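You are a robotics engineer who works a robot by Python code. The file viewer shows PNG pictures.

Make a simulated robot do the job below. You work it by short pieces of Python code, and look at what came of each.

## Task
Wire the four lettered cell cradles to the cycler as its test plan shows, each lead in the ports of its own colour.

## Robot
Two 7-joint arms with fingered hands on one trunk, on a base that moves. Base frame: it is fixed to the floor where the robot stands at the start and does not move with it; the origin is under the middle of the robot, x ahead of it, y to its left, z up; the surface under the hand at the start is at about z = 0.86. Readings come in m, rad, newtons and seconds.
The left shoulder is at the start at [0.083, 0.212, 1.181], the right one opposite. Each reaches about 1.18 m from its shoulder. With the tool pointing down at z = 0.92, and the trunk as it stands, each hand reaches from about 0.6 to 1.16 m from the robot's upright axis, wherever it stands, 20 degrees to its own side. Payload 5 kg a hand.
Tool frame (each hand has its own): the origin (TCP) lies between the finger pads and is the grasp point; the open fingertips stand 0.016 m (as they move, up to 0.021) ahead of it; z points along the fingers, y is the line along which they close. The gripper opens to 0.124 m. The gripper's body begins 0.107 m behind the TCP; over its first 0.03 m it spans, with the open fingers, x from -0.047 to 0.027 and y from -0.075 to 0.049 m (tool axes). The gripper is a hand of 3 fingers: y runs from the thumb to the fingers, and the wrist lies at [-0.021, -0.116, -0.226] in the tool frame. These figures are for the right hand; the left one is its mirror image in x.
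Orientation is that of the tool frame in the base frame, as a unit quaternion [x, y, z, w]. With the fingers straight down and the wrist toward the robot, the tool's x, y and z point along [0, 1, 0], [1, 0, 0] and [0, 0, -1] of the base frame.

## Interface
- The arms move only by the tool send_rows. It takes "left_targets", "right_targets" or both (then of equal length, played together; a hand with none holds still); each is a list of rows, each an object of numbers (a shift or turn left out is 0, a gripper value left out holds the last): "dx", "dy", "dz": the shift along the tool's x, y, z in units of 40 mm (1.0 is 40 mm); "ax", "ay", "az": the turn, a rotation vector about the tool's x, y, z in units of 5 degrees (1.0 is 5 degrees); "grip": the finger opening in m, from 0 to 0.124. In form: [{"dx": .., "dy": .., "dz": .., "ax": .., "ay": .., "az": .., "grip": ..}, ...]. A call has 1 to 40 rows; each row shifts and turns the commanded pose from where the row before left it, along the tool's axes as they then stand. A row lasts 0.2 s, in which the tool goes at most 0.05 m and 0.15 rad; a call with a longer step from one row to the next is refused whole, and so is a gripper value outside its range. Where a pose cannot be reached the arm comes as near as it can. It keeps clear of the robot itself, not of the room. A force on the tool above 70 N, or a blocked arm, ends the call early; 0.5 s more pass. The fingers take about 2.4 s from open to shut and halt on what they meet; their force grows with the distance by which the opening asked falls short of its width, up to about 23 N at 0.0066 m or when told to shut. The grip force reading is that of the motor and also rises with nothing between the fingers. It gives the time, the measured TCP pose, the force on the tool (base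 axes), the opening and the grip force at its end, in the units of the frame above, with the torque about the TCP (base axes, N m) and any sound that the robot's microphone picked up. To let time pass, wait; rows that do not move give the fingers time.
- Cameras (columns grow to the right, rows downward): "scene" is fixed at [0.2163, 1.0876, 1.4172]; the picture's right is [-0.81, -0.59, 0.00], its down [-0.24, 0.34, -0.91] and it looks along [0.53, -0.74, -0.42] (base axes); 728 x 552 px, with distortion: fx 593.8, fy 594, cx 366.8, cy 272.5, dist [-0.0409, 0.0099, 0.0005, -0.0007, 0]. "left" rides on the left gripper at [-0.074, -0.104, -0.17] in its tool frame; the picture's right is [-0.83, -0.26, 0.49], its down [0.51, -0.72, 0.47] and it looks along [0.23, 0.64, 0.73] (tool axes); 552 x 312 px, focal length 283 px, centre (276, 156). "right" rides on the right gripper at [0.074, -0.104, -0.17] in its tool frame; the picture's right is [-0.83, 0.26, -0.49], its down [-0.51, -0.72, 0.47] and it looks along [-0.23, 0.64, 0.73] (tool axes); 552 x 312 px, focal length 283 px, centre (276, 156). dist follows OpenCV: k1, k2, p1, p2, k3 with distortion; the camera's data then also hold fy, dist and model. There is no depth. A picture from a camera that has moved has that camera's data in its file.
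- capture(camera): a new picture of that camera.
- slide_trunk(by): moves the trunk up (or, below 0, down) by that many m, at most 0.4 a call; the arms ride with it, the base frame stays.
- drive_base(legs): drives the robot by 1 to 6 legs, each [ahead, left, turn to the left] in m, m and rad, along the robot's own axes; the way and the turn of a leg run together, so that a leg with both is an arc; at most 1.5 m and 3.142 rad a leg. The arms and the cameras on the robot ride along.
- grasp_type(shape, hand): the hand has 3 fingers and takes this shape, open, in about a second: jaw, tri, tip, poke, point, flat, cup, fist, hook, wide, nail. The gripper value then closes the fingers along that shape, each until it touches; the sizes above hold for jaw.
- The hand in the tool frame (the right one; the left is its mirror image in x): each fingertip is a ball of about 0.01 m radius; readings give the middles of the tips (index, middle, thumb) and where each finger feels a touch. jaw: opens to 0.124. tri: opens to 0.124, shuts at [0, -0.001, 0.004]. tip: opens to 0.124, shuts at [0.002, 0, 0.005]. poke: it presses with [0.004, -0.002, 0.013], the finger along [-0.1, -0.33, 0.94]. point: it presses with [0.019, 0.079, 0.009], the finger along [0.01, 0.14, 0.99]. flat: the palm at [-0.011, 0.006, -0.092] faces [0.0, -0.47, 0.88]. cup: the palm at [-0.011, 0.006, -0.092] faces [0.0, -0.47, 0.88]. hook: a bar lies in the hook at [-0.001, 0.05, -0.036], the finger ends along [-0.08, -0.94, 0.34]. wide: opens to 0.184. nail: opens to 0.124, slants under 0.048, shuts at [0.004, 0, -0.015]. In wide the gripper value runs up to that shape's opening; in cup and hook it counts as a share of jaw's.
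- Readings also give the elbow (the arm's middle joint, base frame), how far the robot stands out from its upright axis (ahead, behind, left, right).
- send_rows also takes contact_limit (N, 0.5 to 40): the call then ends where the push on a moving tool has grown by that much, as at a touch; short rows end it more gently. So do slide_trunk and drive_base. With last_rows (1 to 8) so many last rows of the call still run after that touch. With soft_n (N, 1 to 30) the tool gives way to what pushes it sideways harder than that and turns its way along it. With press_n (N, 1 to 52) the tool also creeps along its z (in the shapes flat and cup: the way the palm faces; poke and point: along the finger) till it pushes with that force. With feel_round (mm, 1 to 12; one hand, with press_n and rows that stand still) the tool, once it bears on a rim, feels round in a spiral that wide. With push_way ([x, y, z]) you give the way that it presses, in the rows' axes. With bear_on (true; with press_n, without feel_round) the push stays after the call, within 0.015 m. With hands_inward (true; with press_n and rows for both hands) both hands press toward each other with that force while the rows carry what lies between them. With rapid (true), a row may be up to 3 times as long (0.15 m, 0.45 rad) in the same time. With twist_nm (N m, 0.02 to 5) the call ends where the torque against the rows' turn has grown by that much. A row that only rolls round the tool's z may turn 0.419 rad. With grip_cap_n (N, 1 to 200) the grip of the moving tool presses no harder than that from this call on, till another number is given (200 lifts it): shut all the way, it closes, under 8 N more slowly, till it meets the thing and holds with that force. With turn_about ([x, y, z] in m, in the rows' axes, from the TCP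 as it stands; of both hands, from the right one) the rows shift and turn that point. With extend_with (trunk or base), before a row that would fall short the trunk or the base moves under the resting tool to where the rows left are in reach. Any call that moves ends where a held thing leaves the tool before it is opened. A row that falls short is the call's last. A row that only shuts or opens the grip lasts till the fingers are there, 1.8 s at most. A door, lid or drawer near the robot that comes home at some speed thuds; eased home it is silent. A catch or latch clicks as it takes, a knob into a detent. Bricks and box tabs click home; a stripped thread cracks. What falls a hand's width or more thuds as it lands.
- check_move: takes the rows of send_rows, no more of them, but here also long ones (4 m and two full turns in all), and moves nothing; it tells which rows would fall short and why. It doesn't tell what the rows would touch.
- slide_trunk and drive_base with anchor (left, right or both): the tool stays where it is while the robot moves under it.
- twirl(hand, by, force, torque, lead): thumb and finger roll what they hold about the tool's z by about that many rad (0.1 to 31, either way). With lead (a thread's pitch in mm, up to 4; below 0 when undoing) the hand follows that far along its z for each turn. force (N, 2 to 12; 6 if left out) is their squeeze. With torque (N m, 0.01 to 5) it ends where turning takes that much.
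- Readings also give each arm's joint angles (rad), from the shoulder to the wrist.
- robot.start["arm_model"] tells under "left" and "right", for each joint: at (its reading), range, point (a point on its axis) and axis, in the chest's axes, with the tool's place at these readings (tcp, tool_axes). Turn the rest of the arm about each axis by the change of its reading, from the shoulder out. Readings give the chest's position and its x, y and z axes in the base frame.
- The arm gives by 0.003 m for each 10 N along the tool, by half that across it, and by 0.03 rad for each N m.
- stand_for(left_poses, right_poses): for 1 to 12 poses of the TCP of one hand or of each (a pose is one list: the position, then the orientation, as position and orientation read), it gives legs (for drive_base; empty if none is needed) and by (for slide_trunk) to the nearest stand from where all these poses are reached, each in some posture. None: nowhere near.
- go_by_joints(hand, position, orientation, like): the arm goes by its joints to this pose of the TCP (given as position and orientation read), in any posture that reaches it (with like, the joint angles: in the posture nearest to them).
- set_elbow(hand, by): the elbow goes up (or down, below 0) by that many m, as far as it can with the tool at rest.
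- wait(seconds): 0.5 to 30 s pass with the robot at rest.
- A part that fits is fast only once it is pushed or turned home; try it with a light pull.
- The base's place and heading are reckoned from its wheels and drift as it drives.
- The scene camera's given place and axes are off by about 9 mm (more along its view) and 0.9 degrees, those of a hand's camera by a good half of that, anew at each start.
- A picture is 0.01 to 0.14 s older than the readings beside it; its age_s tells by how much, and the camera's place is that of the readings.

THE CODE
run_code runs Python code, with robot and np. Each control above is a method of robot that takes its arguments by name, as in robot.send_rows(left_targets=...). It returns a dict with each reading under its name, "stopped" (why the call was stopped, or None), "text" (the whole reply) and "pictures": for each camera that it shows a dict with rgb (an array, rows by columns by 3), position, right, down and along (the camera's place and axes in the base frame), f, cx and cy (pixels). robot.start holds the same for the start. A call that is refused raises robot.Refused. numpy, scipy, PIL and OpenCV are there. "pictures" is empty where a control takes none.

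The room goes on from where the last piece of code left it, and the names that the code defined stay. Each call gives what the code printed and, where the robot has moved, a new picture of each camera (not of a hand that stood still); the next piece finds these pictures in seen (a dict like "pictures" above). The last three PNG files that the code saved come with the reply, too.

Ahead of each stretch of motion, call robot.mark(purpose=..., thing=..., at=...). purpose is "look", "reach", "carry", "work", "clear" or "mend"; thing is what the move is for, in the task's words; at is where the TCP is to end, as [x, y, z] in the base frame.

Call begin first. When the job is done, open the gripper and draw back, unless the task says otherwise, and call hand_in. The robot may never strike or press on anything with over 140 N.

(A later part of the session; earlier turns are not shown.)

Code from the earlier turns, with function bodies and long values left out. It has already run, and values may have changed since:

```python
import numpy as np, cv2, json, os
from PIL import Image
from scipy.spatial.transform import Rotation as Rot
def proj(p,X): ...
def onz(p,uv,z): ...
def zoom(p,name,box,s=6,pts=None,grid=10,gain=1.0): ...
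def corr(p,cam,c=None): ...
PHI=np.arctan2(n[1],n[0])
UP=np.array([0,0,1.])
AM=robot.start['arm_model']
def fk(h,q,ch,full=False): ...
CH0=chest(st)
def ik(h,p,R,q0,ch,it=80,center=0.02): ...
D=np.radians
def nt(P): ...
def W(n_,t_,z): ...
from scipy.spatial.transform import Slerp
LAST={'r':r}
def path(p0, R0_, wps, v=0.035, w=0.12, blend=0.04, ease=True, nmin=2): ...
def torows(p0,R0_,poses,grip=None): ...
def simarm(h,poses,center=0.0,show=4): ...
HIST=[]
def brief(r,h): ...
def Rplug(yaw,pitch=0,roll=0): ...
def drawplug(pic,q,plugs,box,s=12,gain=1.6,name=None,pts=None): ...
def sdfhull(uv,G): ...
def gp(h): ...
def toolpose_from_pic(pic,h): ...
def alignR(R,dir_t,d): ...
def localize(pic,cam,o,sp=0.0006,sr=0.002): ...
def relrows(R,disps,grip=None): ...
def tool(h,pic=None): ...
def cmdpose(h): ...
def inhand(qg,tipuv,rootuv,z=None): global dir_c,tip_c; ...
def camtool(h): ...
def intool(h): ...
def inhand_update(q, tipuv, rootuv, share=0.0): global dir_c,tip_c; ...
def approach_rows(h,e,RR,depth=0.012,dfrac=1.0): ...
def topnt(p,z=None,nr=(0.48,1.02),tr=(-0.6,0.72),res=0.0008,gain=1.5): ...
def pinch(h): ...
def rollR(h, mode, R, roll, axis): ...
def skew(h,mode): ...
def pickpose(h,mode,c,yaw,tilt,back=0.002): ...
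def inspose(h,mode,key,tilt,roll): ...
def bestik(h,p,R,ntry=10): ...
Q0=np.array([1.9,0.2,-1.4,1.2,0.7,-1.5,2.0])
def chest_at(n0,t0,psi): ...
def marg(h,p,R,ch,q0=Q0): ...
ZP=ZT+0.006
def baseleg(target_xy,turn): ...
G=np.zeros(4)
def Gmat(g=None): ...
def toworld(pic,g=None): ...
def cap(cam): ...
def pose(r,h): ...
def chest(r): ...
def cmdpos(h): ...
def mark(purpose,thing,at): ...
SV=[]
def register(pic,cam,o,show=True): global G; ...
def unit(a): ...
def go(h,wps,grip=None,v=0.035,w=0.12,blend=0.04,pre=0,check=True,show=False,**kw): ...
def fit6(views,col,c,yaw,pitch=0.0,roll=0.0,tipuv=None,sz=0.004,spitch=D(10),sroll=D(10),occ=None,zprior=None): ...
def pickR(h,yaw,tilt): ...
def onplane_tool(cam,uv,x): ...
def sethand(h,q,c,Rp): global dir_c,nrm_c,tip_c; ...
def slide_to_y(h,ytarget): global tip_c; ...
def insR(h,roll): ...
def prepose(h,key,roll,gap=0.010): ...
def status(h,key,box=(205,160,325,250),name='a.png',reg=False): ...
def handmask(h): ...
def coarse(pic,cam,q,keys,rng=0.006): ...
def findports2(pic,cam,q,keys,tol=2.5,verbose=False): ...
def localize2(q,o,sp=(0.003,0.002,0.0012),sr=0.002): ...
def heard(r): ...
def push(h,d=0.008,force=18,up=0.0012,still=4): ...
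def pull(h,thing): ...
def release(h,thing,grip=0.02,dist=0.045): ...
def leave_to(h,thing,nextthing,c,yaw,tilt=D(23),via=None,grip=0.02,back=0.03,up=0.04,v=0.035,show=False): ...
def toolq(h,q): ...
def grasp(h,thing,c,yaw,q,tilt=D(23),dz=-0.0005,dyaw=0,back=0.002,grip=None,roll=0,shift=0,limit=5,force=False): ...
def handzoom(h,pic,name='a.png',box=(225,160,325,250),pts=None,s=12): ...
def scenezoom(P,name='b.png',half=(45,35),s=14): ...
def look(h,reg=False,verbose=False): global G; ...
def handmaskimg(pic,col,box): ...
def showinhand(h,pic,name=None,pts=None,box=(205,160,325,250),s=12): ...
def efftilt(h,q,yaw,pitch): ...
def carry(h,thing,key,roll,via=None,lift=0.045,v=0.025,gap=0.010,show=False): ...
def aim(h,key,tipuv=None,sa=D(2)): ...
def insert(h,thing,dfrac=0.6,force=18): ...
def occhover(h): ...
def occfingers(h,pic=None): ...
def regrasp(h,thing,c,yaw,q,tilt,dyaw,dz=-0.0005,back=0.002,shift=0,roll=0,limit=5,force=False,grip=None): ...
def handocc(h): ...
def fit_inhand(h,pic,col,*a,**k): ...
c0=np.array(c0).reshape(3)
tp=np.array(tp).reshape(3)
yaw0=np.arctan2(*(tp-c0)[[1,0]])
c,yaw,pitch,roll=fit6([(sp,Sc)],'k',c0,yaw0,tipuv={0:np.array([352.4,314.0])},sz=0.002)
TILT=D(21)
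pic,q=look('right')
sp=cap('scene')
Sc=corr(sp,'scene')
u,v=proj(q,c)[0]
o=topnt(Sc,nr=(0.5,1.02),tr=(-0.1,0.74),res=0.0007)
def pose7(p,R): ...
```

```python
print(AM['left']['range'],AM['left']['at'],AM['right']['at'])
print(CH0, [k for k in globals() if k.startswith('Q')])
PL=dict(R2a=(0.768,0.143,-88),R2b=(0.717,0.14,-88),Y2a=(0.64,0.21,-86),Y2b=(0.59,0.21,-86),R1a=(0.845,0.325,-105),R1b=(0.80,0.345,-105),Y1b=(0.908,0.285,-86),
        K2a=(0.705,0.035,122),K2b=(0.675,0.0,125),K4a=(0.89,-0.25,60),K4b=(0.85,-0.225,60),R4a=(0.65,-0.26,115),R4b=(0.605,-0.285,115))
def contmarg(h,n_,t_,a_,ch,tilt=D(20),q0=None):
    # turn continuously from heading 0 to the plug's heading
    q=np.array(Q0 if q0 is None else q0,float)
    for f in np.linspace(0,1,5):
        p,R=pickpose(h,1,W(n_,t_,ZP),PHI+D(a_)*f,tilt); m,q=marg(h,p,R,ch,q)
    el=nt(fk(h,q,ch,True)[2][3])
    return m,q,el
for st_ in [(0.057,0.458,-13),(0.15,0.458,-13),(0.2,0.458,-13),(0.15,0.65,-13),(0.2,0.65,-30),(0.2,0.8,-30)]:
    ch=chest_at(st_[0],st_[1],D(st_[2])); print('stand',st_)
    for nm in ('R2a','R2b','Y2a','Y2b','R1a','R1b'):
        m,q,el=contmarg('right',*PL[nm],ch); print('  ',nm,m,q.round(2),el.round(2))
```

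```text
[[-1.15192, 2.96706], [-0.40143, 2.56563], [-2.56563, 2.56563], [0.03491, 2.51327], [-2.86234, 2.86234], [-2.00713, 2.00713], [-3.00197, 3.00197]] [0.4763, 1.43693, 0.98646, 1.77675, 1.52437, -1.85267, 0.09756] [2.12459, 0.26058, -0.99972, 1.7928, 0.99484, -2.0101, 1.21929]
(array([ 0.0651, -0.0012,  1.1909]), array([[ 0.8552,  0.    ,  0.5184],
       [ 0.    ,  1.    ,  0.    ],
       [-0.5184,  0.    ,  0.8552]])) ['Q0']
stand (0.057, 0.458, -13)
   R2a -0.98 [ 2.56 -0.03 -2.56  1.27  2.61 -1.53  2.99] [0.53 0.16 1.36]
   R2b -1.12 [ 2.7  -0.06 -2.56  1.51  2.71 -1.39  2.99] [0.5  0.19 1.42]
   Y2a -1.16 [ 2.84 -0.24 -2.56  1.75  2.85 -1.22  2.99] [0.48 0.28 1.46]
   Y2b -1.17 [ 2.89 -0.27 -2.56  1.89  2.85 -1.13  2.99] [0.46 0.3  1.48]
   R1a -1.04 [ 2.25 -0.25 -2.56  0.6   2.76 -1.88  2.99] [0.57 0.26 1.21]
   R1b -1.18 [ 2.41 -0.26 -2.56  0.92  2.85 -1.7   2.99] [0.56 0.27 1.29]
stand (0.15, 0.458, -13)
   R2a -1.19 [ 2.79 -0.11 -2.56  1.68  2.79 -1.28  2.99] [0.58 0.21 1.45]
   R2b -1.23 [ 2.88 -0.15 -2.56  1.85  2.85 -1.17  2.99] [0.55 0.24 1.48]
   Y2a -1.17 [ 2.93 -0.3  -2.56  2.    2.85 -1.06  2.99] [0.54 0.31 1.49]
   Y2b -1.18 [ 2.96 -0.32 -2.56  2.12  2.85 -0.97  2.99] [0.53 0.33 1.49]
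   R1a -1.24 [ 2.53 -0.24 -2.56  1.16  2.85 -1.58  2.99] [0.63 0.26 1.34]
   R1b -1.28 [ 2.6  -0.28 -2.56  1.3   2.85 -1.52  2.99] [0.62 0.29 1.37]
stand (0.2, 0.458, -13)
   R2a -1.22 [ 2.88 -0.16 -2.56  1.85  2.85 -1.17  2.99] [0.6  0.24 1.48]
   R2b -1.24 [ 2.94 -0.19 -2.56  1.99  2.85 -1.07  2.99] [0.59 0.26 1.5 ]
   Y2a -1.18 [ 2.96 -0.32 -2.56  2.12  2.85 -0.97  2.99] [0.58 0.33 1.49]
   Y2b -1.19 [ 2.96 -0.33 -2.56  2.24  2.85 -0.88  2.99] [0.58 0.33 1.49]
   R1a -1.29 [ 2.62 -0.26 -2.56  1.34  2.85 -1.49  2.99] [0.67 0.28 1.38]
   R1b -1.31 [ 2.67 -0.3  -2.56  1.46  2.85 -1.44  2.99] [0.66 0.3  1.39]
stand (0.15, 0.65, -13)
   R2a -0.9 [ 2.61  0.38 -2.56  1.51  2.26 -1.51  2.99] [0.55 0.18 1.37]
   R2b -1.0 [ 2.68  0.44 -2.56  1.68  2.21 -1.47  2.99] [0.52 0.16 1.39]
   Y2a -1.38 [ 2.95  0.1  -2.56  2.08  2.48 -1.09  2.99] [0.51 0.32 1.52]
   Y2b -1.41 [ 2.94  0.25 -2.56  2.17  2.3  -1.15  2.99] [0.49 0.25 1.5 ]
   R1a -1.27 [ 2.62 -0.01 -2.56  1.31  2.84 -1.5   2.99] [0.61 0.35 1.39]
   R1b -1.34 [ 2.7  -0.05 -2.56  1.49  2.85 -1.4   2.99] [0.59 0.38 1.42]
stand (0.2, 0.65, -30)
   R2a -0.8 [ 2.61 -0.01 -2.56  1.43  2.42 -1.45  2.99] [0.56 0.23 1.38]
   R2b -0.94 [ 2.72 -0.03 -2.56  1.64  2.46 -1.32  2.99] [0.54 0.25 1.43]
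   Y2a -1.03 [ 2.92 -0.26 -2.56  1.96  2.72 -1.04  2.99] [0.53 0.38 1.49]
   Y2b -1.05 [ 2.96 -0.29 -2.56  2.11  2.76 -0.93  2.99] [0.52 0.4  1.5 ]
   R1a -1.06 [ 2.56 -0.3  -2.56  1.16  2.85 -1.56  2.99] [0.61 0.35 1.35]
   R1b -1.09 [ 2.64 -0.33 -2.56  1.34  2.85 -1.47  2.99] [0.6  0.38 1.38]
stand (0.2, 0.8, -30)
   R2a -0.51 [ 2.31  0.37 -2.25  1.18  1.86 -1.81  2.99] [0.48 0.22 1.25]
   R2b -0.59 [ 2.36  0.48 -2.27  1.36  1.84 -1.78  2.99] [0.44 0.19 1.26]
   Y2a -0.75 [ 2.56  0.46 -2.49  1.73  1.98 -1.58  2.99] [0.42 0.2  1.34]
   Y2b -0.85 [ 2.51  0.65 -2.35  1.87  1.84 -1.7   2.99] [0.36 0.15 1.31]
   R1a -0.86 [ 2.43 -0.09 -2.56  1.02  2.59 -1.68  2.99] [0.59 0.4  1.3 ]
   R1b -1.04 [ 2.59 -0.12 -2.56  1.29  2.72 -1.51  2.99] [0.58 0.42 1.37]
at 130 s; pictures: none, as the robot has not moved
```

```python
QF=np.array([1.9,0.4,-1.6,1.3,-2.2,1.6,-0.9])
ROLL={'3+':-20,'A+':-18,'1+':-20,'B+':-18,'T1':0,'AT':14,'T2':0,'CT':14}
for st_ in [(0.057,0.458,-13),(0.15,0.458,-13),(0.2,0.458,-13),(0.2,0.6,-13)]:
    ch=chest_at(st_[0],st_[1],D(st_[2])); print('stand',st_)
    for nm in ('R2a','R2b','Y2a','Y2b','R1a','R1b','Y1b','K4a','K2a','R4a'):
        m,q,el=contmarg('right',*PL[nm],ch,q0=QF); print('  ',nm,m,q.round(2),el.round(2))
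    for k,ro in ROLL.items():
        p,R=inspose('right',1,k,D(20),D(ro)); m,q=marg('right',p,R,ch,QF); print('  ',k,m,q.round(2),nt(fk('right',q,ch,True)[2][3]).round(2))
```

```text
stand (0.057, 0.458, -13)
   R2a 0.11 [ 2.22  0.27 -2.06  1.16 -1.11  1.9   0.78] [0.52 0.03 1.21]
   R2b 0.15 [ 2.24  0.37 -2.05  1.37 -1.1   1.85  0.89] [ 0.5  -0.01  1.22]
   Y2a 0.22 [ 2.25  0.38 -2.01  1.63 -1.07  1.79  1.1 ] [ 0.5  -0.01  1.23]
   Y2b 0.25 [ 2.25  0.45 -2.    1.78 -1.08  1.76  1.2 ] [ 0.48 -0.04  1.22]
   R1a -0.1 [ 2.03 -0.21 -1.89  0.37 -1.09  2.    0.89] [0.57 0.26 1.13]
   R1b 0.07 [ 2.1  -0.06 -1.93  0.79 -0.95  1.93  1.11] [0.57 0.18 1.16]
   Y1b -0.16 [ 2.04 -0.22 -1.81  0.34 -1.43  2.    0.49] [0.57 0.27 1.14]
   K4a 0.5 [ 1.91  0.94 -1.49  1.09 -1.78  0.73 -2.38] [ 0.31 -0.19  1.12]
   K2a -0.26 [ 1.38  1.02 -0.83  1.7  -1.51  1.1  -2.99] [ 0.22 -0.2   1.01]
   R4a -0.76 [ 1.23  1.   -0.34  1.16 -1.5   1.44 -2.99] [ 0.19 -0.2   1.  ]
   3+ 0.36 [ 2.2   0.28 -2.09  1.17 -2.24  1.65 -0.61] [0.52 0.03 1.2 ]
   A+ -0.33 [ 2.04 -0.39 -1.97  0.51 -2.17  1.93 -0.61] [0.55 0.34 1.13]
   1+ 0.25 [ 2.21  0.01 -2.12  1.08 -2.09  1.76 -0.51] [0.56 0.15 1.21]
   B+ 0.13 [ 2.14 -0.28 -2.06  0.82 -2.05  1.84 -0.54] [0.57 0.29 1.17]
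   T1 0.36 [ 2.3   0.19 -1.94  1.2  -1.93  1.65 -0.56] [0.53 0.07 1.25]
   AT 0.24 [ 2.15 -0.16 -1.83  0.93 -1.83  1.59 -0.42] [0.57 0.24 1.19]
   T2 0.5 [ 2.23  0.52 -1.84  1.14 -2.11  1.5  -0.88] [ 0.46 -0.07  1.22]
   CT 0.5 [ 2.06  0.55 -1.66  0.62 -1.94  1.21 -1.36] [ 0.45 -0.08  1.15]
stand (0.15, 0.458, -13)
   R2a 0.18 [ 2.25  0.43 -2.04  1.52 -1.11  1.83  0.98] [ 0.58 -0.04  1.23]
   R2b 0.2 [ 2.26  0.52 -2.02  1.68 -1.12  1.8   1.07] [ 0.55 -0.07  1.22]
   Y2a 0.27 [ 2.24  0.5  -1.98  1.9  -1.09  1.74  1.28] [ 0.56 -0.06  1.22]
   Y2b 0.29 [ 2.22  0.55 -1.97  2.04 -1.11  1.71  1.37] [ 0.55 -0.08  1.21]
   R1a 0.17 [ 2.15  0.08 -1.93  1.08 -0.92  1.84  1.23] [0.65 0.12 1.18]
   R1b 0.23 [ 2.15  0.13 -1.91  1.26 -0.91  1.77  1.34] [0.64 0.1  1.19]
   Y1b 0.05 [ 2.16 -0.02 -2.02  0.87 -1.07  1.96  0.78] [0.66 0.17 1.18]
   K4a 0.5 [ 1.84  1.15 -1.44  1.39 -1.88  0.74 -2.26] [ 0.3  -0.23  1.12]
   K2a -0.22 [ 1.21  1.21 -0.75  1.93 -1.46  1.   -2.99] [ 0.22 -0.23  1.05]
   R4a -0.74 [ 0.88  1.14 -0.09  1.38 -1.39  1.41 -2.99] [ 0.18 -0.21  1.  ]
   3+ 0.26 [ 2.28  0.41 -2.15  1.52 -2.22  1.74 -0.44] [ 0.58 -0.03  1.24]
   A+ -0.15 [ 2.14 -0.39 -2.04  0.86 -1.93  1.99 -0.36] [0.65 0.34 1.18]
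   1+ 0.19 [ 2.32  0.1  -2.2   1.45 -1.98  1.81 -0.28] [0.64 0.11 1.26]
   B+ 0.14 [ 2.28 -0.18 -2.15  1.25 -1.84  1.87 -0.25] [0.66 0.24 1.24]
   T1 0.31 [ 2.38  0.32 -1.98  1.55 -1.89  1.7  -0.37] [0.6  0.01 1.29]
   AT 0.37 [ 2.23 -0.04 -1.88  1.33 -1.76  1.61 -0.16] [0.66 0.18 1.23]
   T2 0.41 [ 2.26  0.72 -1.84  1.5  -2.15  1.6  -0.75] [ 0.49 -0.13  1.23]
   CT 0.5 [ 2.06  0.84 -1.63  1.12 -2.04  1.3  -1.16] [ 0.44 -0.17  1.16]
stand (0.2, 0.458, -13)
   R2a 0.2 [ 2.25  0.51 -2.02  1.68 -1.12  1.8   1.07] [ 0.61 -0.06  1.22]
   R2b 0.22 [ 2.25  0.59 -2.01  1.83 -1.13  1.79  1.16] [ 0.58 -0.09  1.22]
   Y2a 0.29 [ 2.22  0.55 -1.97  2.04 -1.11  1.71  1.37] [ 0.6  -0.08  1.21]
   Y2b 0.32 [ 2.2   0.6  -1.95  2.16 -1.12  1.69  1.46] [ 0.58 -0.1   1.2 ]
   R1a 0.24 [ 2.16  0.17 -1.92  1.29 -0.91  1.77  1.33] [0.69 0.08 1.19]
   R1b 0.29 [ 2.16  0.21 -1.89  1.44 -0.91  1.71  1.44] [0.68 0.06 1.19]
   Y1b 0.12 [ 2.2   0.08 -2.03  1.13 -1.03  1.89  0.91] [0.7  0.12 1.21]
   K4a 0.5 [ 1.77  1.25 -1.38  1.52 -1.92  0.74 -2.22] [ 0.3  -0.24  1.13]
   K2a -0.23 [ 1.12  1.33 -0.72  2.03 -1.42  0.92 -2.99] [ 0.22 -0.24  1.08]
   R4a -0.96 [ 1.58  1.51 -1.26  1.44 -0.86  1.05 -2.99] [ 0.18 -0.24  1.16]
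   3+ 0.22 [ 2.32  0.47 -2.18  1.68 -2.21  1.79 -0.35] [ 0.61 -0.05  1.25]
   A+ -0.08 [ 2.23 -0.39 -2.08  1.07 -1.77  1.99 -0.2 ] [0.7  0.34 1.21]
   1+ 0.18 [ 2.37  0.13 -2.23  1.61 -1.92  1.83 -0.16] [0.68 0.1  1.28]
   B+ 0.13 [ 2.35 -0.16 -2.17  1.42 -1.75  1.87 -0.12] [0.7  0.23 1.27]
   T1 0.28 [ 2.41  0.38 -2.    1.71 -1.86  1.73 -0.27] [ 0.63 -0.01  1.3 ]
   AT 0.39 [ 2.27  0.01 -1.9   1.5  -1.73  1.62 -0.05] [0.7  0.16 1.24]
   T2 0.36 [ 2.27  0.81 -1.83  1.66 -2.16  1.64 -0.7 ] [ 0.5  -0.16  1.23]
   CT 0.5 [ 2.04  0.96 -1.6   1.31 -2.07  1.34 -1.1 ] [ 0.44 -0.2   1.16]
stand (0.2, 0.6, -13)
   R2a 0.14 [ 2.27  0.7  -2.06  1.63 -1.25  1.87  0.85] [0.54 0.01 1.22]
   R2b 0.14 [ 2.27  0.8  -2.04  1.78 -1.27  1.87  0.92] [ 0.51 -0.02  1.22]
   Y2a 0.18 [ 2.25  0.82 -2.01  2.04 -1.24  1.83  1.14] [ 0.5  -0.02  1.21]
   Y2b 0.18 [ 2.23  0.89 -1.99  2.16 -1.26  1.83  1.21] [ 0.47 -0.04  1.2 ]
   R1a 0.19 [ 2.19  0.37 -1.97  1.34 -0.98  1.81  1.18] [0.65 0.13 1.2 ]
   R1b 0.24 [ 2.19  0.42 -1.94  1.51 -0.98  1.77  1.29] [0.63 0.11 1.2 ]
   Y1b 0.12 [ 2.23  0.27 -2.07  1.19 -1.12  1.89  0.77] [0.67 0.17 1.21]
   K4a 0.26 [ 1.73  1.18 -1.27  1.1  -1.58  0.74 -2.74] [ 0.33 -0.09  1.11]
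   K2a -0.54 [ 0.78  1.16 -0.14  1.74 -1.39  1.27 -2.99] [ 0.21 -0.07  1.  ]
   R4a -1.14 [ 1.24  1.13 -0.31  0.83 -1.39  1.59 -2.99] [ 0.29 -0.08  1.04]
   3+ 0.31 [ 2.24  0.71 -2.08  1.63 -2.42  1.69 -0.57] [0.54 0.01 1.21]
   A+ 0.12 [ 2.34 -0.19 -2.17  1.39 -1.75  1.88 -0.12] [0.7  0.39 1.26]
   1+ 0.21 [ 2.34  0.4  -2.2   1.68 -2.15  1.8  -0.3 ] [0.63 0.12 1.26]
   B+ 0.19 [ 2.37  0.1  -2.21  1.6  -1.89  1.82 -0.15] [0.69 0.25 1.28]
   T1 0.3 [ 2.35  0.63 -1.93  1.73 -2.03  1.71 -0.48] [0.56 0.04 1.26]
   AT 0.41 [ 2.26  0.28 -1.9   1.66 -1.83  1.6  -0.14] [0.66 0.17 1.24]
   T2 0.49 [ 2.2   0.93 -1.73  1.49 -2.24  1.52 -0.95] [ 0.45 -0.05  1.2 ]
   CT 0.5 [ 2.03  0.91 -1.57  0.91 -1.98  1.19 -1.44] [ 0.46 -0.05  1.15]
at 130 s; pictures: none, as the robot has not moved
```

```python
PL.update(K1b=(0.86,0.04,63),Y1r=(0.89,0.29,-95))
FP=['R1a','R1b','Y1r','R2a','R2b','Y2a','Y2b','K1b','K4a','K4b']; PP=['R4a','R4b','K2a','K2b']
FI={'A+':18,'A-':16,'3+':-20,'CT':14,'T2':0,'D-':-18,'2-':-9,'1+':-20,'B+':-18,'AT':14,'T1':0}; PI={'D+':-18,'2+':-20,'1-':-9,'B-':10}
def evalstand(n0,t0,psi):
    ch=chest_at(n0,t0,D(psi)); out={}
    for nm in FP: out[nm]=contmarg('right',*PL[nm],ch,q0=QF)[0]
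    for nm in PP:
        m,q,el=contmarg('right',*PL[nm],ch); out[nm]=(m,round(el[2],2))
    for k,ro in FI.items(): out[k]=marg('right',*inspose('right',1,k,D(20),D(ro)),ch,QF)[0]
    for k,ro in PI.items(): out[k]=marg('right',*inspose('right',1,k,D(20),D(ro)),ch,Q0)[0]
    return out
for st_ in [(0.057,0.458,-13),(0.13,0.48,-13),(0.16,0.5,-13),(0.13,0.46,0),(0.16,0.46,0),(0.12,0.42,10)]:
    print(st_,{k:(float(v) if not isinstance(v,tuple) else (float(v[0]),float(v[1]))) for k,v in evalstand(*st_).items()})
print([h_['stands out'] for h_ in HIST[:3]], robot.start['stands out'])
```

```text
(0.057, 0.458, -13) {'R1a': -0.1, 'R1b': 0.07, 'Y1r': -0.14, 'R2a': 0.11, 'R2b': 0.15, 'Y2a': 0.22, 'Y2b': 0.25, 'K1b': 0.5, 'K4a': 0.5, 'K4b': 0.5, 'R4a': (0.5, 1.05), 'R4b': (0.5, 1.06), 'K2a': (0.5, 1.05), 'K2b': (0.5, 1.05), 'A+': 0.09, 'A-': 0.17, '3+': 0.36, 'CT': 0.5, 'T2': 0.5, 'D-': 0.41, '2-': 0.4, '1+': 0.25, 'B+': 0.13, 'AT': 0.24, 'T1': 0.36, 'D+': 0.5, '2+': 0.06, '1-': 0.1, 'B-': 0.18}
(0.13, 0.48, -13) {'R1a': 0.13, 'R1b': 0.2, 'Y1r': 0.04, 'R2a': 0.16, 'R2b': 0.18, 'Y2a': 0.25, 'Y2b': 0.27, 'K1b': 0.5, 'K4a': 0.5, 'K4b': 0.5, 'R4a': (0.5, 1.08), 'R4b': (0.5, 1.12), 'K2a': (0.5, 1.08), 'K2b': (0.5, 1.09), 'A+': 0.26, 'A-': 0.33, '3+': 0.3, 'CT': 0.5, 'T2': 0.45, 'D-': 0.43, '2-': 0.34, '1+': 0.21, 'B+': 0.15, 'AT': 0.39, 'T1': 0.32, 'D+': 0.5, '2+': -0.04, '1-': 0.04, 'B-': 0.14}
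(0.16, 0.5, -13) {'R1a': 0.18, 'R1b': 0.24, 'Y1r': 0.09, 'R2a': 0.17, 'R2b': 0.19, 'Y2a': 0.25, 'Y2b': 0.26, 'K1b': 0.5, 'K4a': 0.5, 'K4b': 0.5, 'R4a': (0.5, 1.11), 'R4b': (0.5, 1.14), 'K2a': (0.5, 1.09), 'K2b': (0.5, 1.1), 'A+': 0.33, 'A-': 0.39, '3+': 0.28, 'CT': 0.5, 'T2': 0.43, 'D-': 0.39, '2-': 0.33, '1+': 0.2, 'B+': 0.16, 'AT': 0.4, 'T1': 0.31, 'D+': 0.5, '2+': -0.05, '1-': 0.03, 'B-': 0.13}
(0.13, 0.46, 0) {'R1a': 0.2, 'R1b': 0.25, 'Y1r': 0.11, 'R2a': 0.15, 'R2b': 0.16, 'Y2a': 0.23, 'Y2b': 0.25, 'K1b': 0.5, 'K4a': 0.5, 'K4b': 0.5, 'R4a': (0.46, 1.19), 'R4b': (0.47, 1.18), 'K2a': (0.5, 1.18), 'K2b': (0.5, 1.2), 'A+': 0.4, 'A-': 0.39, '3+': 0.2, 'CT': 0.5, 'T2': 0.35, 'D-': 0.32, '2-': 0.25, '1+': 0.15, 'B+': 0.14, 'AT': 0.38, 'T1': 0.24, 'D+': 0.5, '2+': -0.06, '1-': 0.01, 'B-': 0.1}
(0.16, 0.46, 0) {'R1a': 0.23, 'R1b': 0.28, 'Y1r': 0.15, 'R2a': 0.16, 'R2b': 0.17, 'Y2a': 0.24, 'Y2b': 0.26, 'K1b': 0.45, 'K4a': 0.5, 'K4b': 0.5, 'R4a': (0.48, 1.19), 'R4b': (0.5, 1.37), 'K2a': (0.48, 1.21), 'K2b': (0.5, 1.22), 'A+': 0.4, 'A-': 0.39, '3+': 0.17, 'CT': 0.5, 'T2': 0.32, 'D-': 0.29, '2-': 0.23, '1+': 0.14, 'B+': 0.14, 'AT': 0.37, 'T1': 0.22, 'D+': 0.5, '2+': -0.08, '1-': 0.01, 'B-': 0.08}
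(0.12, 0.42, 10) {'R1a': 0.22, 'R1b': 0.27, 'Y1r': 0.14, 'R2a': 0.14, 'R2b': 0.15, 'Y2a': 0.23, 'Y2b': 0.25, 'K1b': 0.43, 'K4a': 0.5, 'K4b': 0.5, 'R4a': (0.48, 1.39), 'R4b': (0.47, 1.39), 'K2a': (0.45, 1.24), 'K2b': (0.37, 1.43), 'A+': 0.38, 'A-': 0.37, '3+': 0.12, 'CT': 0.5, 'T2': 0.27, 'D-': 0.27, '2-': 0.18, '1+': 0.1, 'B+': 0.11, 'AT': 0.35, 'T1': 0.18, 'D+': 0.5, '2+': -0.09, '1-': -0.02, 'B-': 0.07}
[[0.908, 0.278, 0.783, 0.287], [0.922, 0.279, 0.783, 0.287], [0.921, 0.279, 0.783, 0.287]] [0.797, 0.278, 0.783, 0.388]
at 130 s; pictures: none, as the robot has not moved
```

```python
sp=cap('scene'); Sc=corr(sp,'scene')
def scenefit(uvc,uvt,col,sz=0.002,name='a.png',tip=True):
    global sp,Sc
    c0=np.array(onz(Sc,uvc,ZP)).reshape(3); tp=np.array(onz(Sc,uvt,ZP)).reshape(3)
    y0=np.arctan2(*(tp-c0)[[1,0]])
    out=fit6([(sp,Sc)],col,c0,y0,tipuv={0:np.array(uvt,float)} if tip else None,sz=sz)
    drawplug(sp,Sc,[(out[0],Rplug(*out[1:]))],(uvc[0]-32,uvc[1]-22,uvc[0]+32,uvc[1]+22),14,name=name)
    return out
cR,yR,pR,rR=scenefit((324,412),(337,404),'r',tip=False)
ch=chest(LAST['r']); q_now=np.array(LAST['r']['right_joint angles'])
def jpath(qa,qb,ch,n=11):
    for f in np.linspace(0,1,n):
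        q=qa+(qb-qa)*f; p,R,pts,_=fk('right',q,ch,True)
        cam=p+R@np.array([0.074,-0.104,-0.17])
        print('%.1f'%f,'tcp',nt(p).round(2),'cam',nt(cam).round(2),'wrist',nt(pts[5]).round(2),'elbow',nt(pts[3]).round(2))
p0,R0_=cmdpose('right')
pA=W(0.72,0.0,0.98); qA,e,a=ik('right',pA,R0_,q_now,ch,center=0); print(qA.round(2),e,a)
RB=pickR('right',yR,D(21)); pB=W(0.66,0.33,1.0); qB,e,a=ik('right',pB,RB,[2.15,0.13,-1.91,1.26,-0.91,1.77,1.34],ch); print(qB.round(2),e,a)
jpath(qA,qB,ch)
```

```text
plug ntz [0.8017 0.3525 0.8684] h mm 7.2 yaw/pitch/roll [-111.6    2.1   -2.8] tip h 8.2 cost 0.9
[ 1.66  1.19 -1.02  2.05  0.98 -1.21  1.34] 4.0125770192081414e-16 2.7800121548863357e-16
[ 2.34  0.28 -1.84  1.47 -0.73  1.8   1.56] 2.134341329529306e-05 0.0001228153838224025
0.0 tcp [ 0.72 -0.    0.98] cam [0.64 0.06 1.16] wrist [ 0.57 -0.02  1.18] elbow [ 0.19 -0.23  1.11]
0.1 tcp [0.81 0.06 1.03] cam [0.66 0.1  1.18] wrist [0.6  0.01 1.18] elbow [ 0.23 -0.22  1.1 ]
0.2 tcp [0.86 0.13 1.08] cam [0.67 0.14 1.19] wrist [0.64 0.04 1.17] elbow [ 0.27 -0.2   1.1 ]
0.3 tcp [0.88 0.22 1.13] cam [0.68 0.18 1.19] wrist [0.67 0.07 1.17] elbow [ 0.32 -0.18  1.11]
0.4 tcp [0.86 0.31 1.16] cam [0.67 0.22 1.18] wrist [0.7  0.11 1.17] elbow [ 0.36 -0.16  1.12]
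0.5 tcp [0.82 0.39 1.16] cam [0.67 0.25 1.16] wrist [0.73 0.15 1.17] elbow [ 0.39 -0.14  1.14]
0.6 tcp [0.77 0.45 1.14] cam [0.67 0.26 1.14] wrist [0.75 0.2  1.18] elbow [ 0.43 -0.11  1.16]
0.7 tcp [0.71 0.47 1.09] cam [0.68 0.27 1.13] wrist [0.77 0.24 1.18] elbow [ 0.46 -0.07  1.19]
0.8 tcp [0.67 0.45 1.04] cam [0.69 0.26 1.13] wrist [0.79 0.28 1.19] elbow [ 0.48 -0.04  1.21]
0.9 tcp [0.65 0.4  1.  ] cam [0.72 0.26 1.15] wrist [0.8  0.32 1.19] elbow [ 0.5  -0.    1.24]
1.0 tcp [0.66 0.33 1.  ] cam [0.75 0.27 1.19] wrist [0.81 0.36 1.2 ] elbow [0.52 0.04 1.27]
at 130 s; pictures: scene, a.png
```

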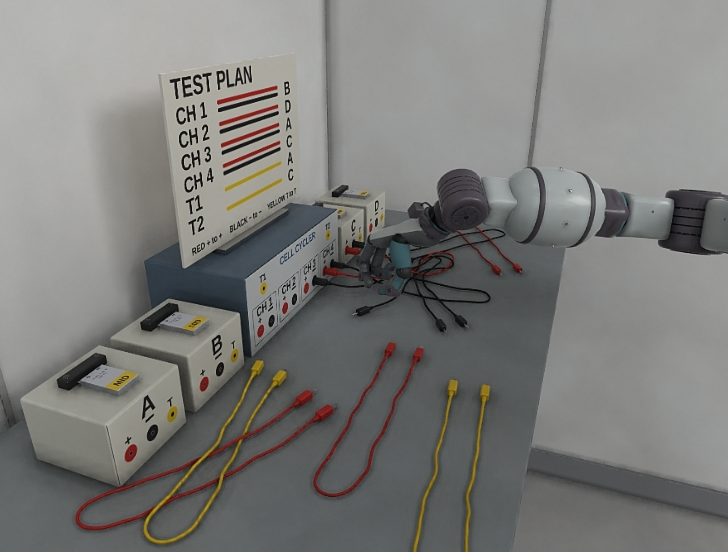

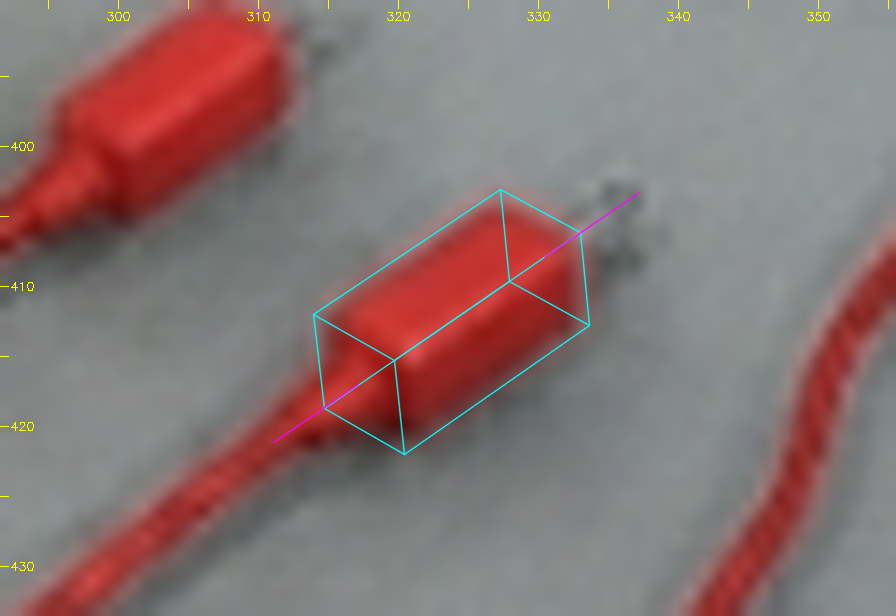

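```python
h='right'
def qf(f): return qA+(qB-qA)*f
p1,R1_=fk(h,qf(0.15),ch); p2,R2_=fk(h,qf(0.8),ch)
Rg=pickR(h,yR,D(21)); tgtR=cR-Rg@pinch(h)
mark('reach','red lead for CH 3 to A',tgtR)
r=go(h,[(W(0.81,0.02,0.98),Slerp([0,1],Rot.from_matrix([R0_,R1_]))(0.4).as_matrix()),(p1,R1_)],v=0.04,w=0.14)
P7=pose7(p2,R2_)
r=robot.go_by_joints(hand=h,position=P7[:3],orientation=P7[3:],like=[float(x) for x in qf(0.8)]); LAST['r']=r; HIST.append(r); brief(r,h)
print(r['text'][:300])
leg=baseleg(W(0.15,0.47,0)-np.r_[G[1:3],0],D(8)); print(leg)
```

```text
t 131.8 stop: None | ntz [0.8356 0.0924 1.0545] F ntz [-0.3 -0.3  0.6] M [0.03, 0.04, 0.02] w 0.021 gf 0.1
   q [1.635, 1.019, -0.983, 1.972, 0.733, -0.819, 1.297] elbow [ 0.25 -0.21  1.07] tips [[0.0049, 0.0209, -0.0145], [-0.012, -0.0037, -0.0564], [0.0034, -0.0208, -0.0155]]
   > right joints allow a turn about the tool's z of: [2.094, -0.524]
t 135.5 stop: None | ntz [0.6732 0.4526 1.0362] F ntz [ 0.8 -0.6  0.6] M [0.02, 0.0, 0.0] w 0.021 gf 0.0
   q [2.194, 0.468, -1.665, 1.597, -0.4, 1.197, 1.524] elbow [ 0.48 -0.04  1.21] tips [[0.0049, 0.0209, -0.0145], [-0.012, -0.0037, -0.0564], [0.0034, -0.0208, -0.0155]]
t: 135.5
left_position: [0.2755, 1.2305, 1.0791]
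left_orientation: [-0.176, 0.984, -0.002, 0.006]
left_force: [-0.1, 0.4, 0.8]
left_moment: [-0.02, 0.0, -0.02]
left_grip_width: 0.1237
left_grasp_force: 0.0
left_shape: jaw
left_fingertips: [[-0.0088, 0.071, 0.0041], [0.0158, 0.0708, 0.0048], [-0.0004
[0.08509939445741496, 0.02474098183113772, 0.13962634015954636]
at 136 s; pictures: scene, right
```

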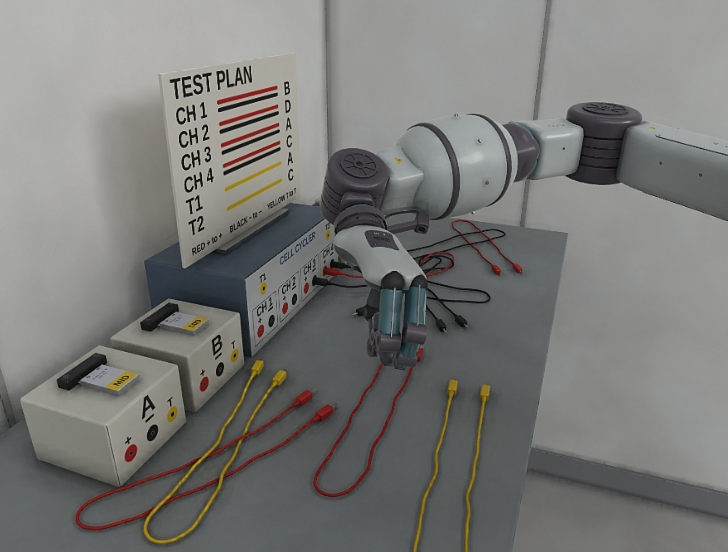

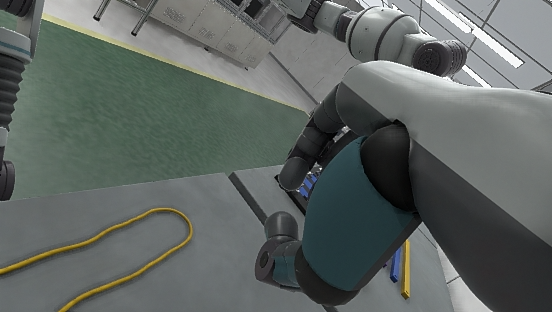

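```python
r=robot.drive_base(legs=[leg]); LAST['r']=r; HIST.append(r); brief(r,h); print(r['robot x, y, heading'],r['stopped'])
SV.clear()
hov=tgtR-0.03*unit(yR)+0.04*UP
p0,R0_=cmdpose(h); ps=path(p0,R0_,[(hov,Rg)],v=0.035,w=0.135); simarm(h,ps,0.01)
print(robot.check_move(right_targets=torows(p0,R0_,ps))['text'])
```

```text
t 137.2 stop: None | ntz [0.7526 0.5444 1.0364] F ntz [-0.1  0.3 -0.4] M [-0.01, -0.04, -0.04] w 0.021 gf 0.0
   q [2.194, 0.464, -1.665, 1.593, -0.398, 1.203, 1.525] elbow [0.63 0.03 1.21] tips [[0.0049, 0.0209, -0.0145], [-0.012, -0.0037, -0.0564], [0.0034, -0.0208, -0.0155]]
[0.0094, 0.4918, 0.188] None
0 [ 2.18  0.46 -1.65  1.58 -0.43  1.24  1.55] 0.0 0.0 elbow [0.63 0.03 1.21]
4 [ 2.18  0.38 -1.73  1.41 -0.67  1.59  1.57] 0.0 0.0 elbow [0.65 0.07 1.2 ]
8 [ 2.18  0.3  -1.86  1.31 -0.85  1.77  1.5 ] 0.0 0.0 elbow [0.66 0.1  1.2 ]
every row is in reach
right fingertips at the last pose, as now bent (base frame): [[0.653, 0.589, 0.91], [0.684, 0.613, 0.944], [0.694, 0.582, 0.911]]
at 137 s; pictures: scene, right, left
```

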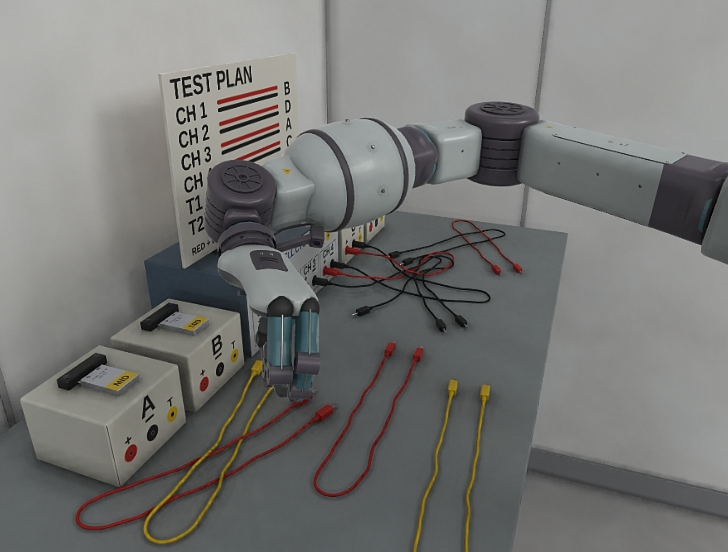

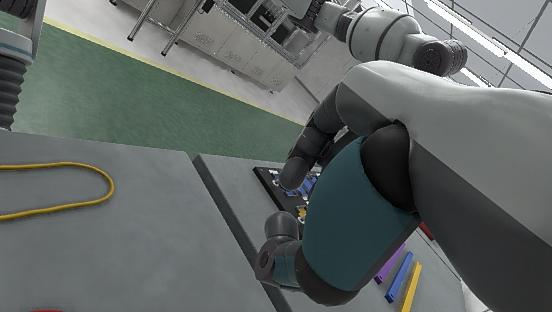

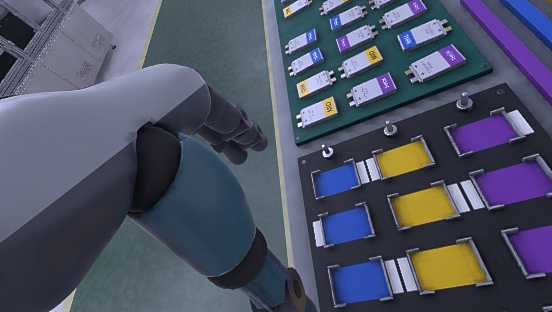

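```python
r=go(h,[(hov,Rg)],w=0.135)
pic=cap(h); q=corr(pic,h); sp=cap('scene'); Sc=corr(sp,'scene')
u,v=proj(q,cR)[0]
drawplug(pic,q,[(cR,Rplug(yR,pR,rR))],(u-60,v-50,u+60,v+50),10,name='a.png')
```

```text
t 139.4 stop: None | ntz [0.8108 0.3824 0.8967] F ntz [-0.8  0.9  0.5] M [-0.02, 0.0, 0.01] w 0.021 gf 0.0
   q [2.257, 0.276, -1.986, 1.309, -0.761, 1.71, 1.445] elbow [0.66 0.1  1.23] tips [[0.0049, 0.0209, -0.0145], [-0.012, -0.0037, -0.0564], [0.0034, -0.0208, -0.0155]]
   > right joints allow a turn about the tool's z of: [1.571, -4.538]
at 139 s; pictures: scene, right, a.png
```

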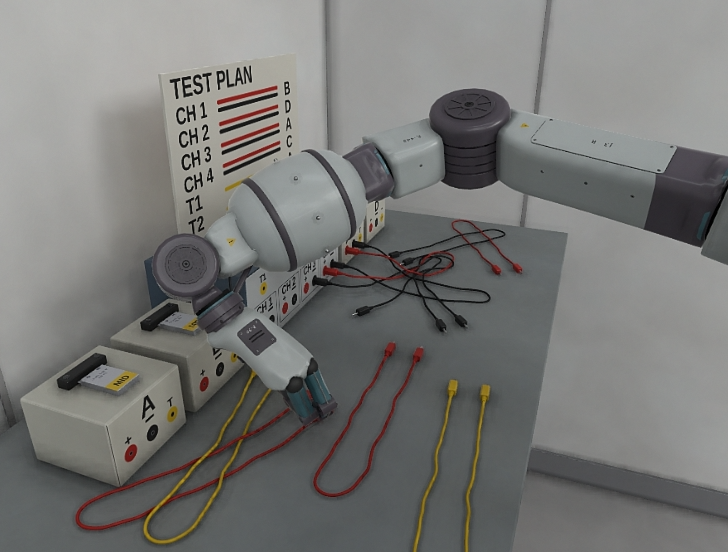

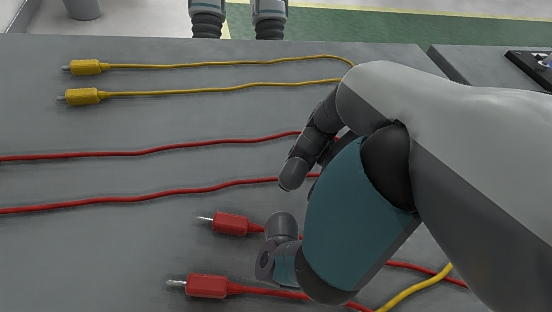

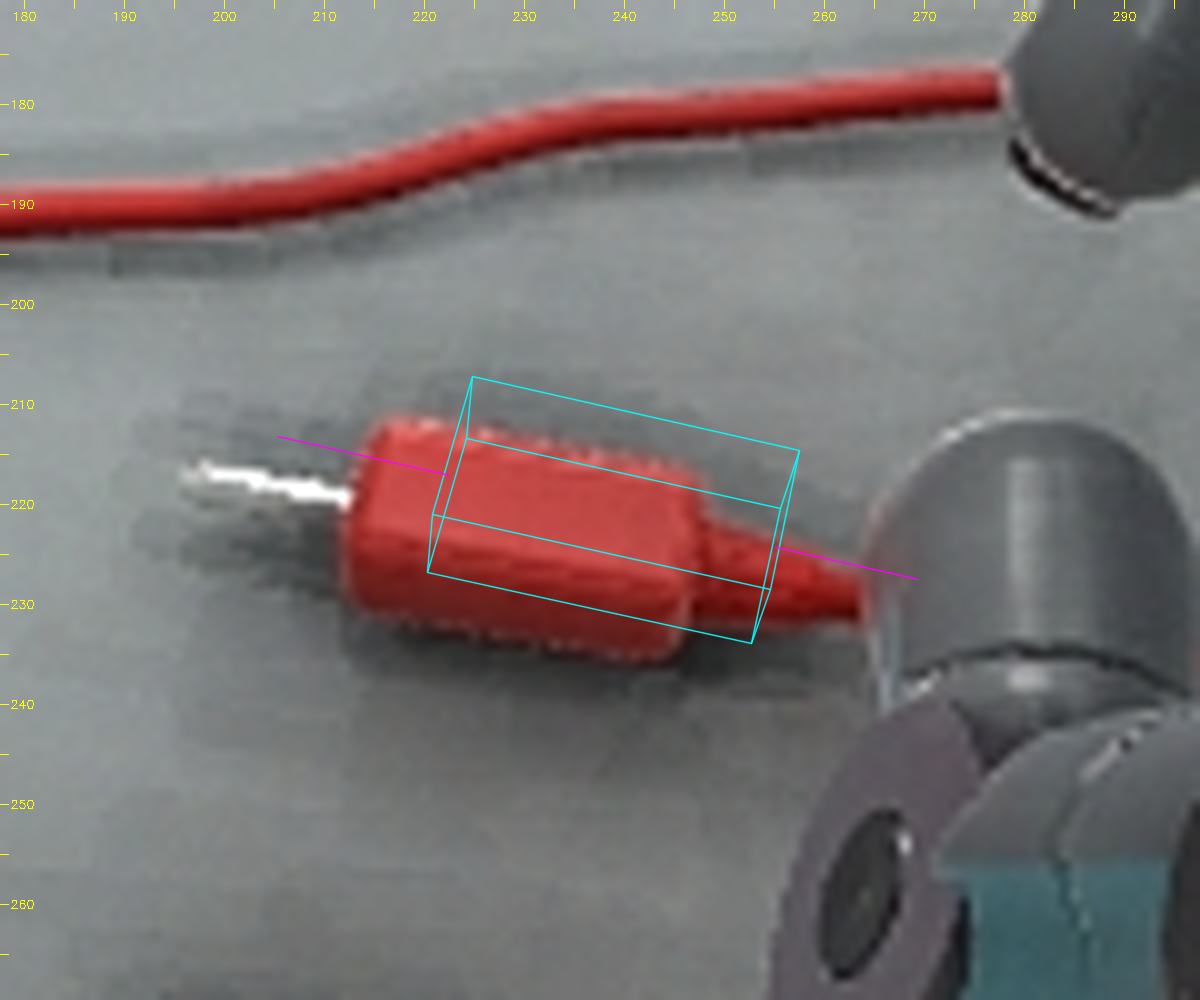

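```python
def handfit(uvc,uvt,col,name='a.png',sz=0.001,tip=False,draw=True):
    c0=np.array(onz(q,uvc,ZP)).reshape(3); tp=np.array(onz(q,uvt,ZP)).reshape(3)
    y0=np.arctan2(*(tp-c0)[[1,0]])
    out=fit6([(pic,q)],col,c0,y0,tipuv={0:np.array(uvt,float)} if tip else None,sz=sz,occ=occfingers(h),spitch=D(4),sroll=D(5))
    if draw: drawplug(pic,q,[(out[0],Rplug(*out[1:]))],(uvc[0]-50,uvc[1]-35,uvc[0]+50,uvc[1]+35),12,name=name)
    return out
c,yaw,pitch,roll=handfit((230,223),(196,217),'r')
c2,yaw2,_,_=handfit((207,286),(167,283),'r',name='b.png')
Rg=pickR(h,yaw,D(21)); print('twin in grasp frame mm',(Rg.T@(c2-(c-0.0035*unit(yaw)))*1000).round(1), 'along/lat',((c2-c)@unit(yaw)*1000).round(1),((c2-c)@unit(yaw+np.pi/2)*1000).round(1))
```

```text
plug ntz [0.8032 0.3452 0.8686] h mm 7.3 yaw/pitch/roll [-112.5   -5.8    3.8] tip h 4.6 cost 3.6
plug ntz [0.8467 0.3235 0.87  ] h mm 8.8 yaw/pitch/roll [-107.7   -5.2    2. ] tip h 6.3 cost 12.6
twin in grasp frame mm [  1.4 -48.9  -1. ] along/lat 3.4 48.4
at 139 s; pictures: a.png, b.png
```

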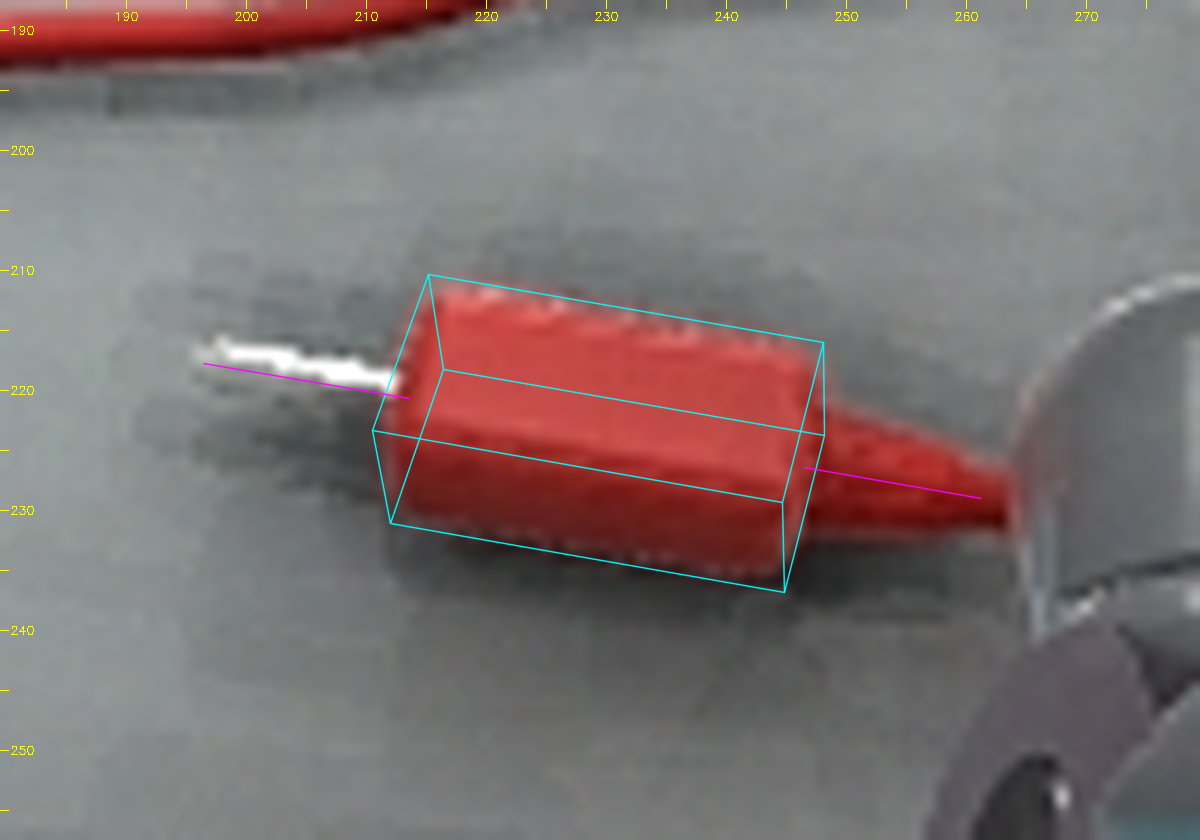

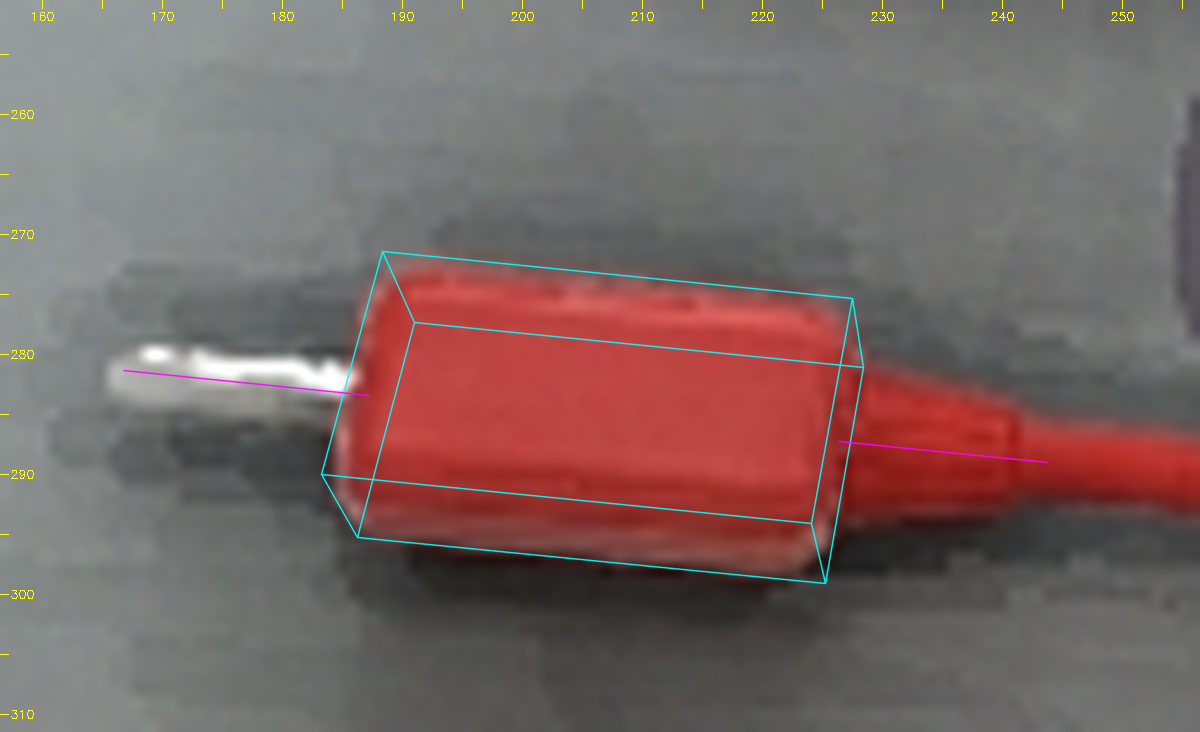

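```python
ok=grasp(h,'red lead for CH 3 to A',c,yaw,q,D(21),back=0.003,dz=-0.001)
pic=cap(h)
if ok:
    fit_inhand(h,pic,'r',D(21),sa=D(3)); showinhand(h,pic,'a.png')
else: zoom(pic,'a.png',(200,140,340,300),7,gain=1.6)
```

```text
descent: stopped err mm [-0.2  1.2  8.1] F [ 0.5 -0.   1.7] touch [None, None, [-0.0035, -0.0419, -0.0121]] elbow [0.65 0.08 1.22]
too high, not closing
at 142 s; pictures: scene, right, a.png
```

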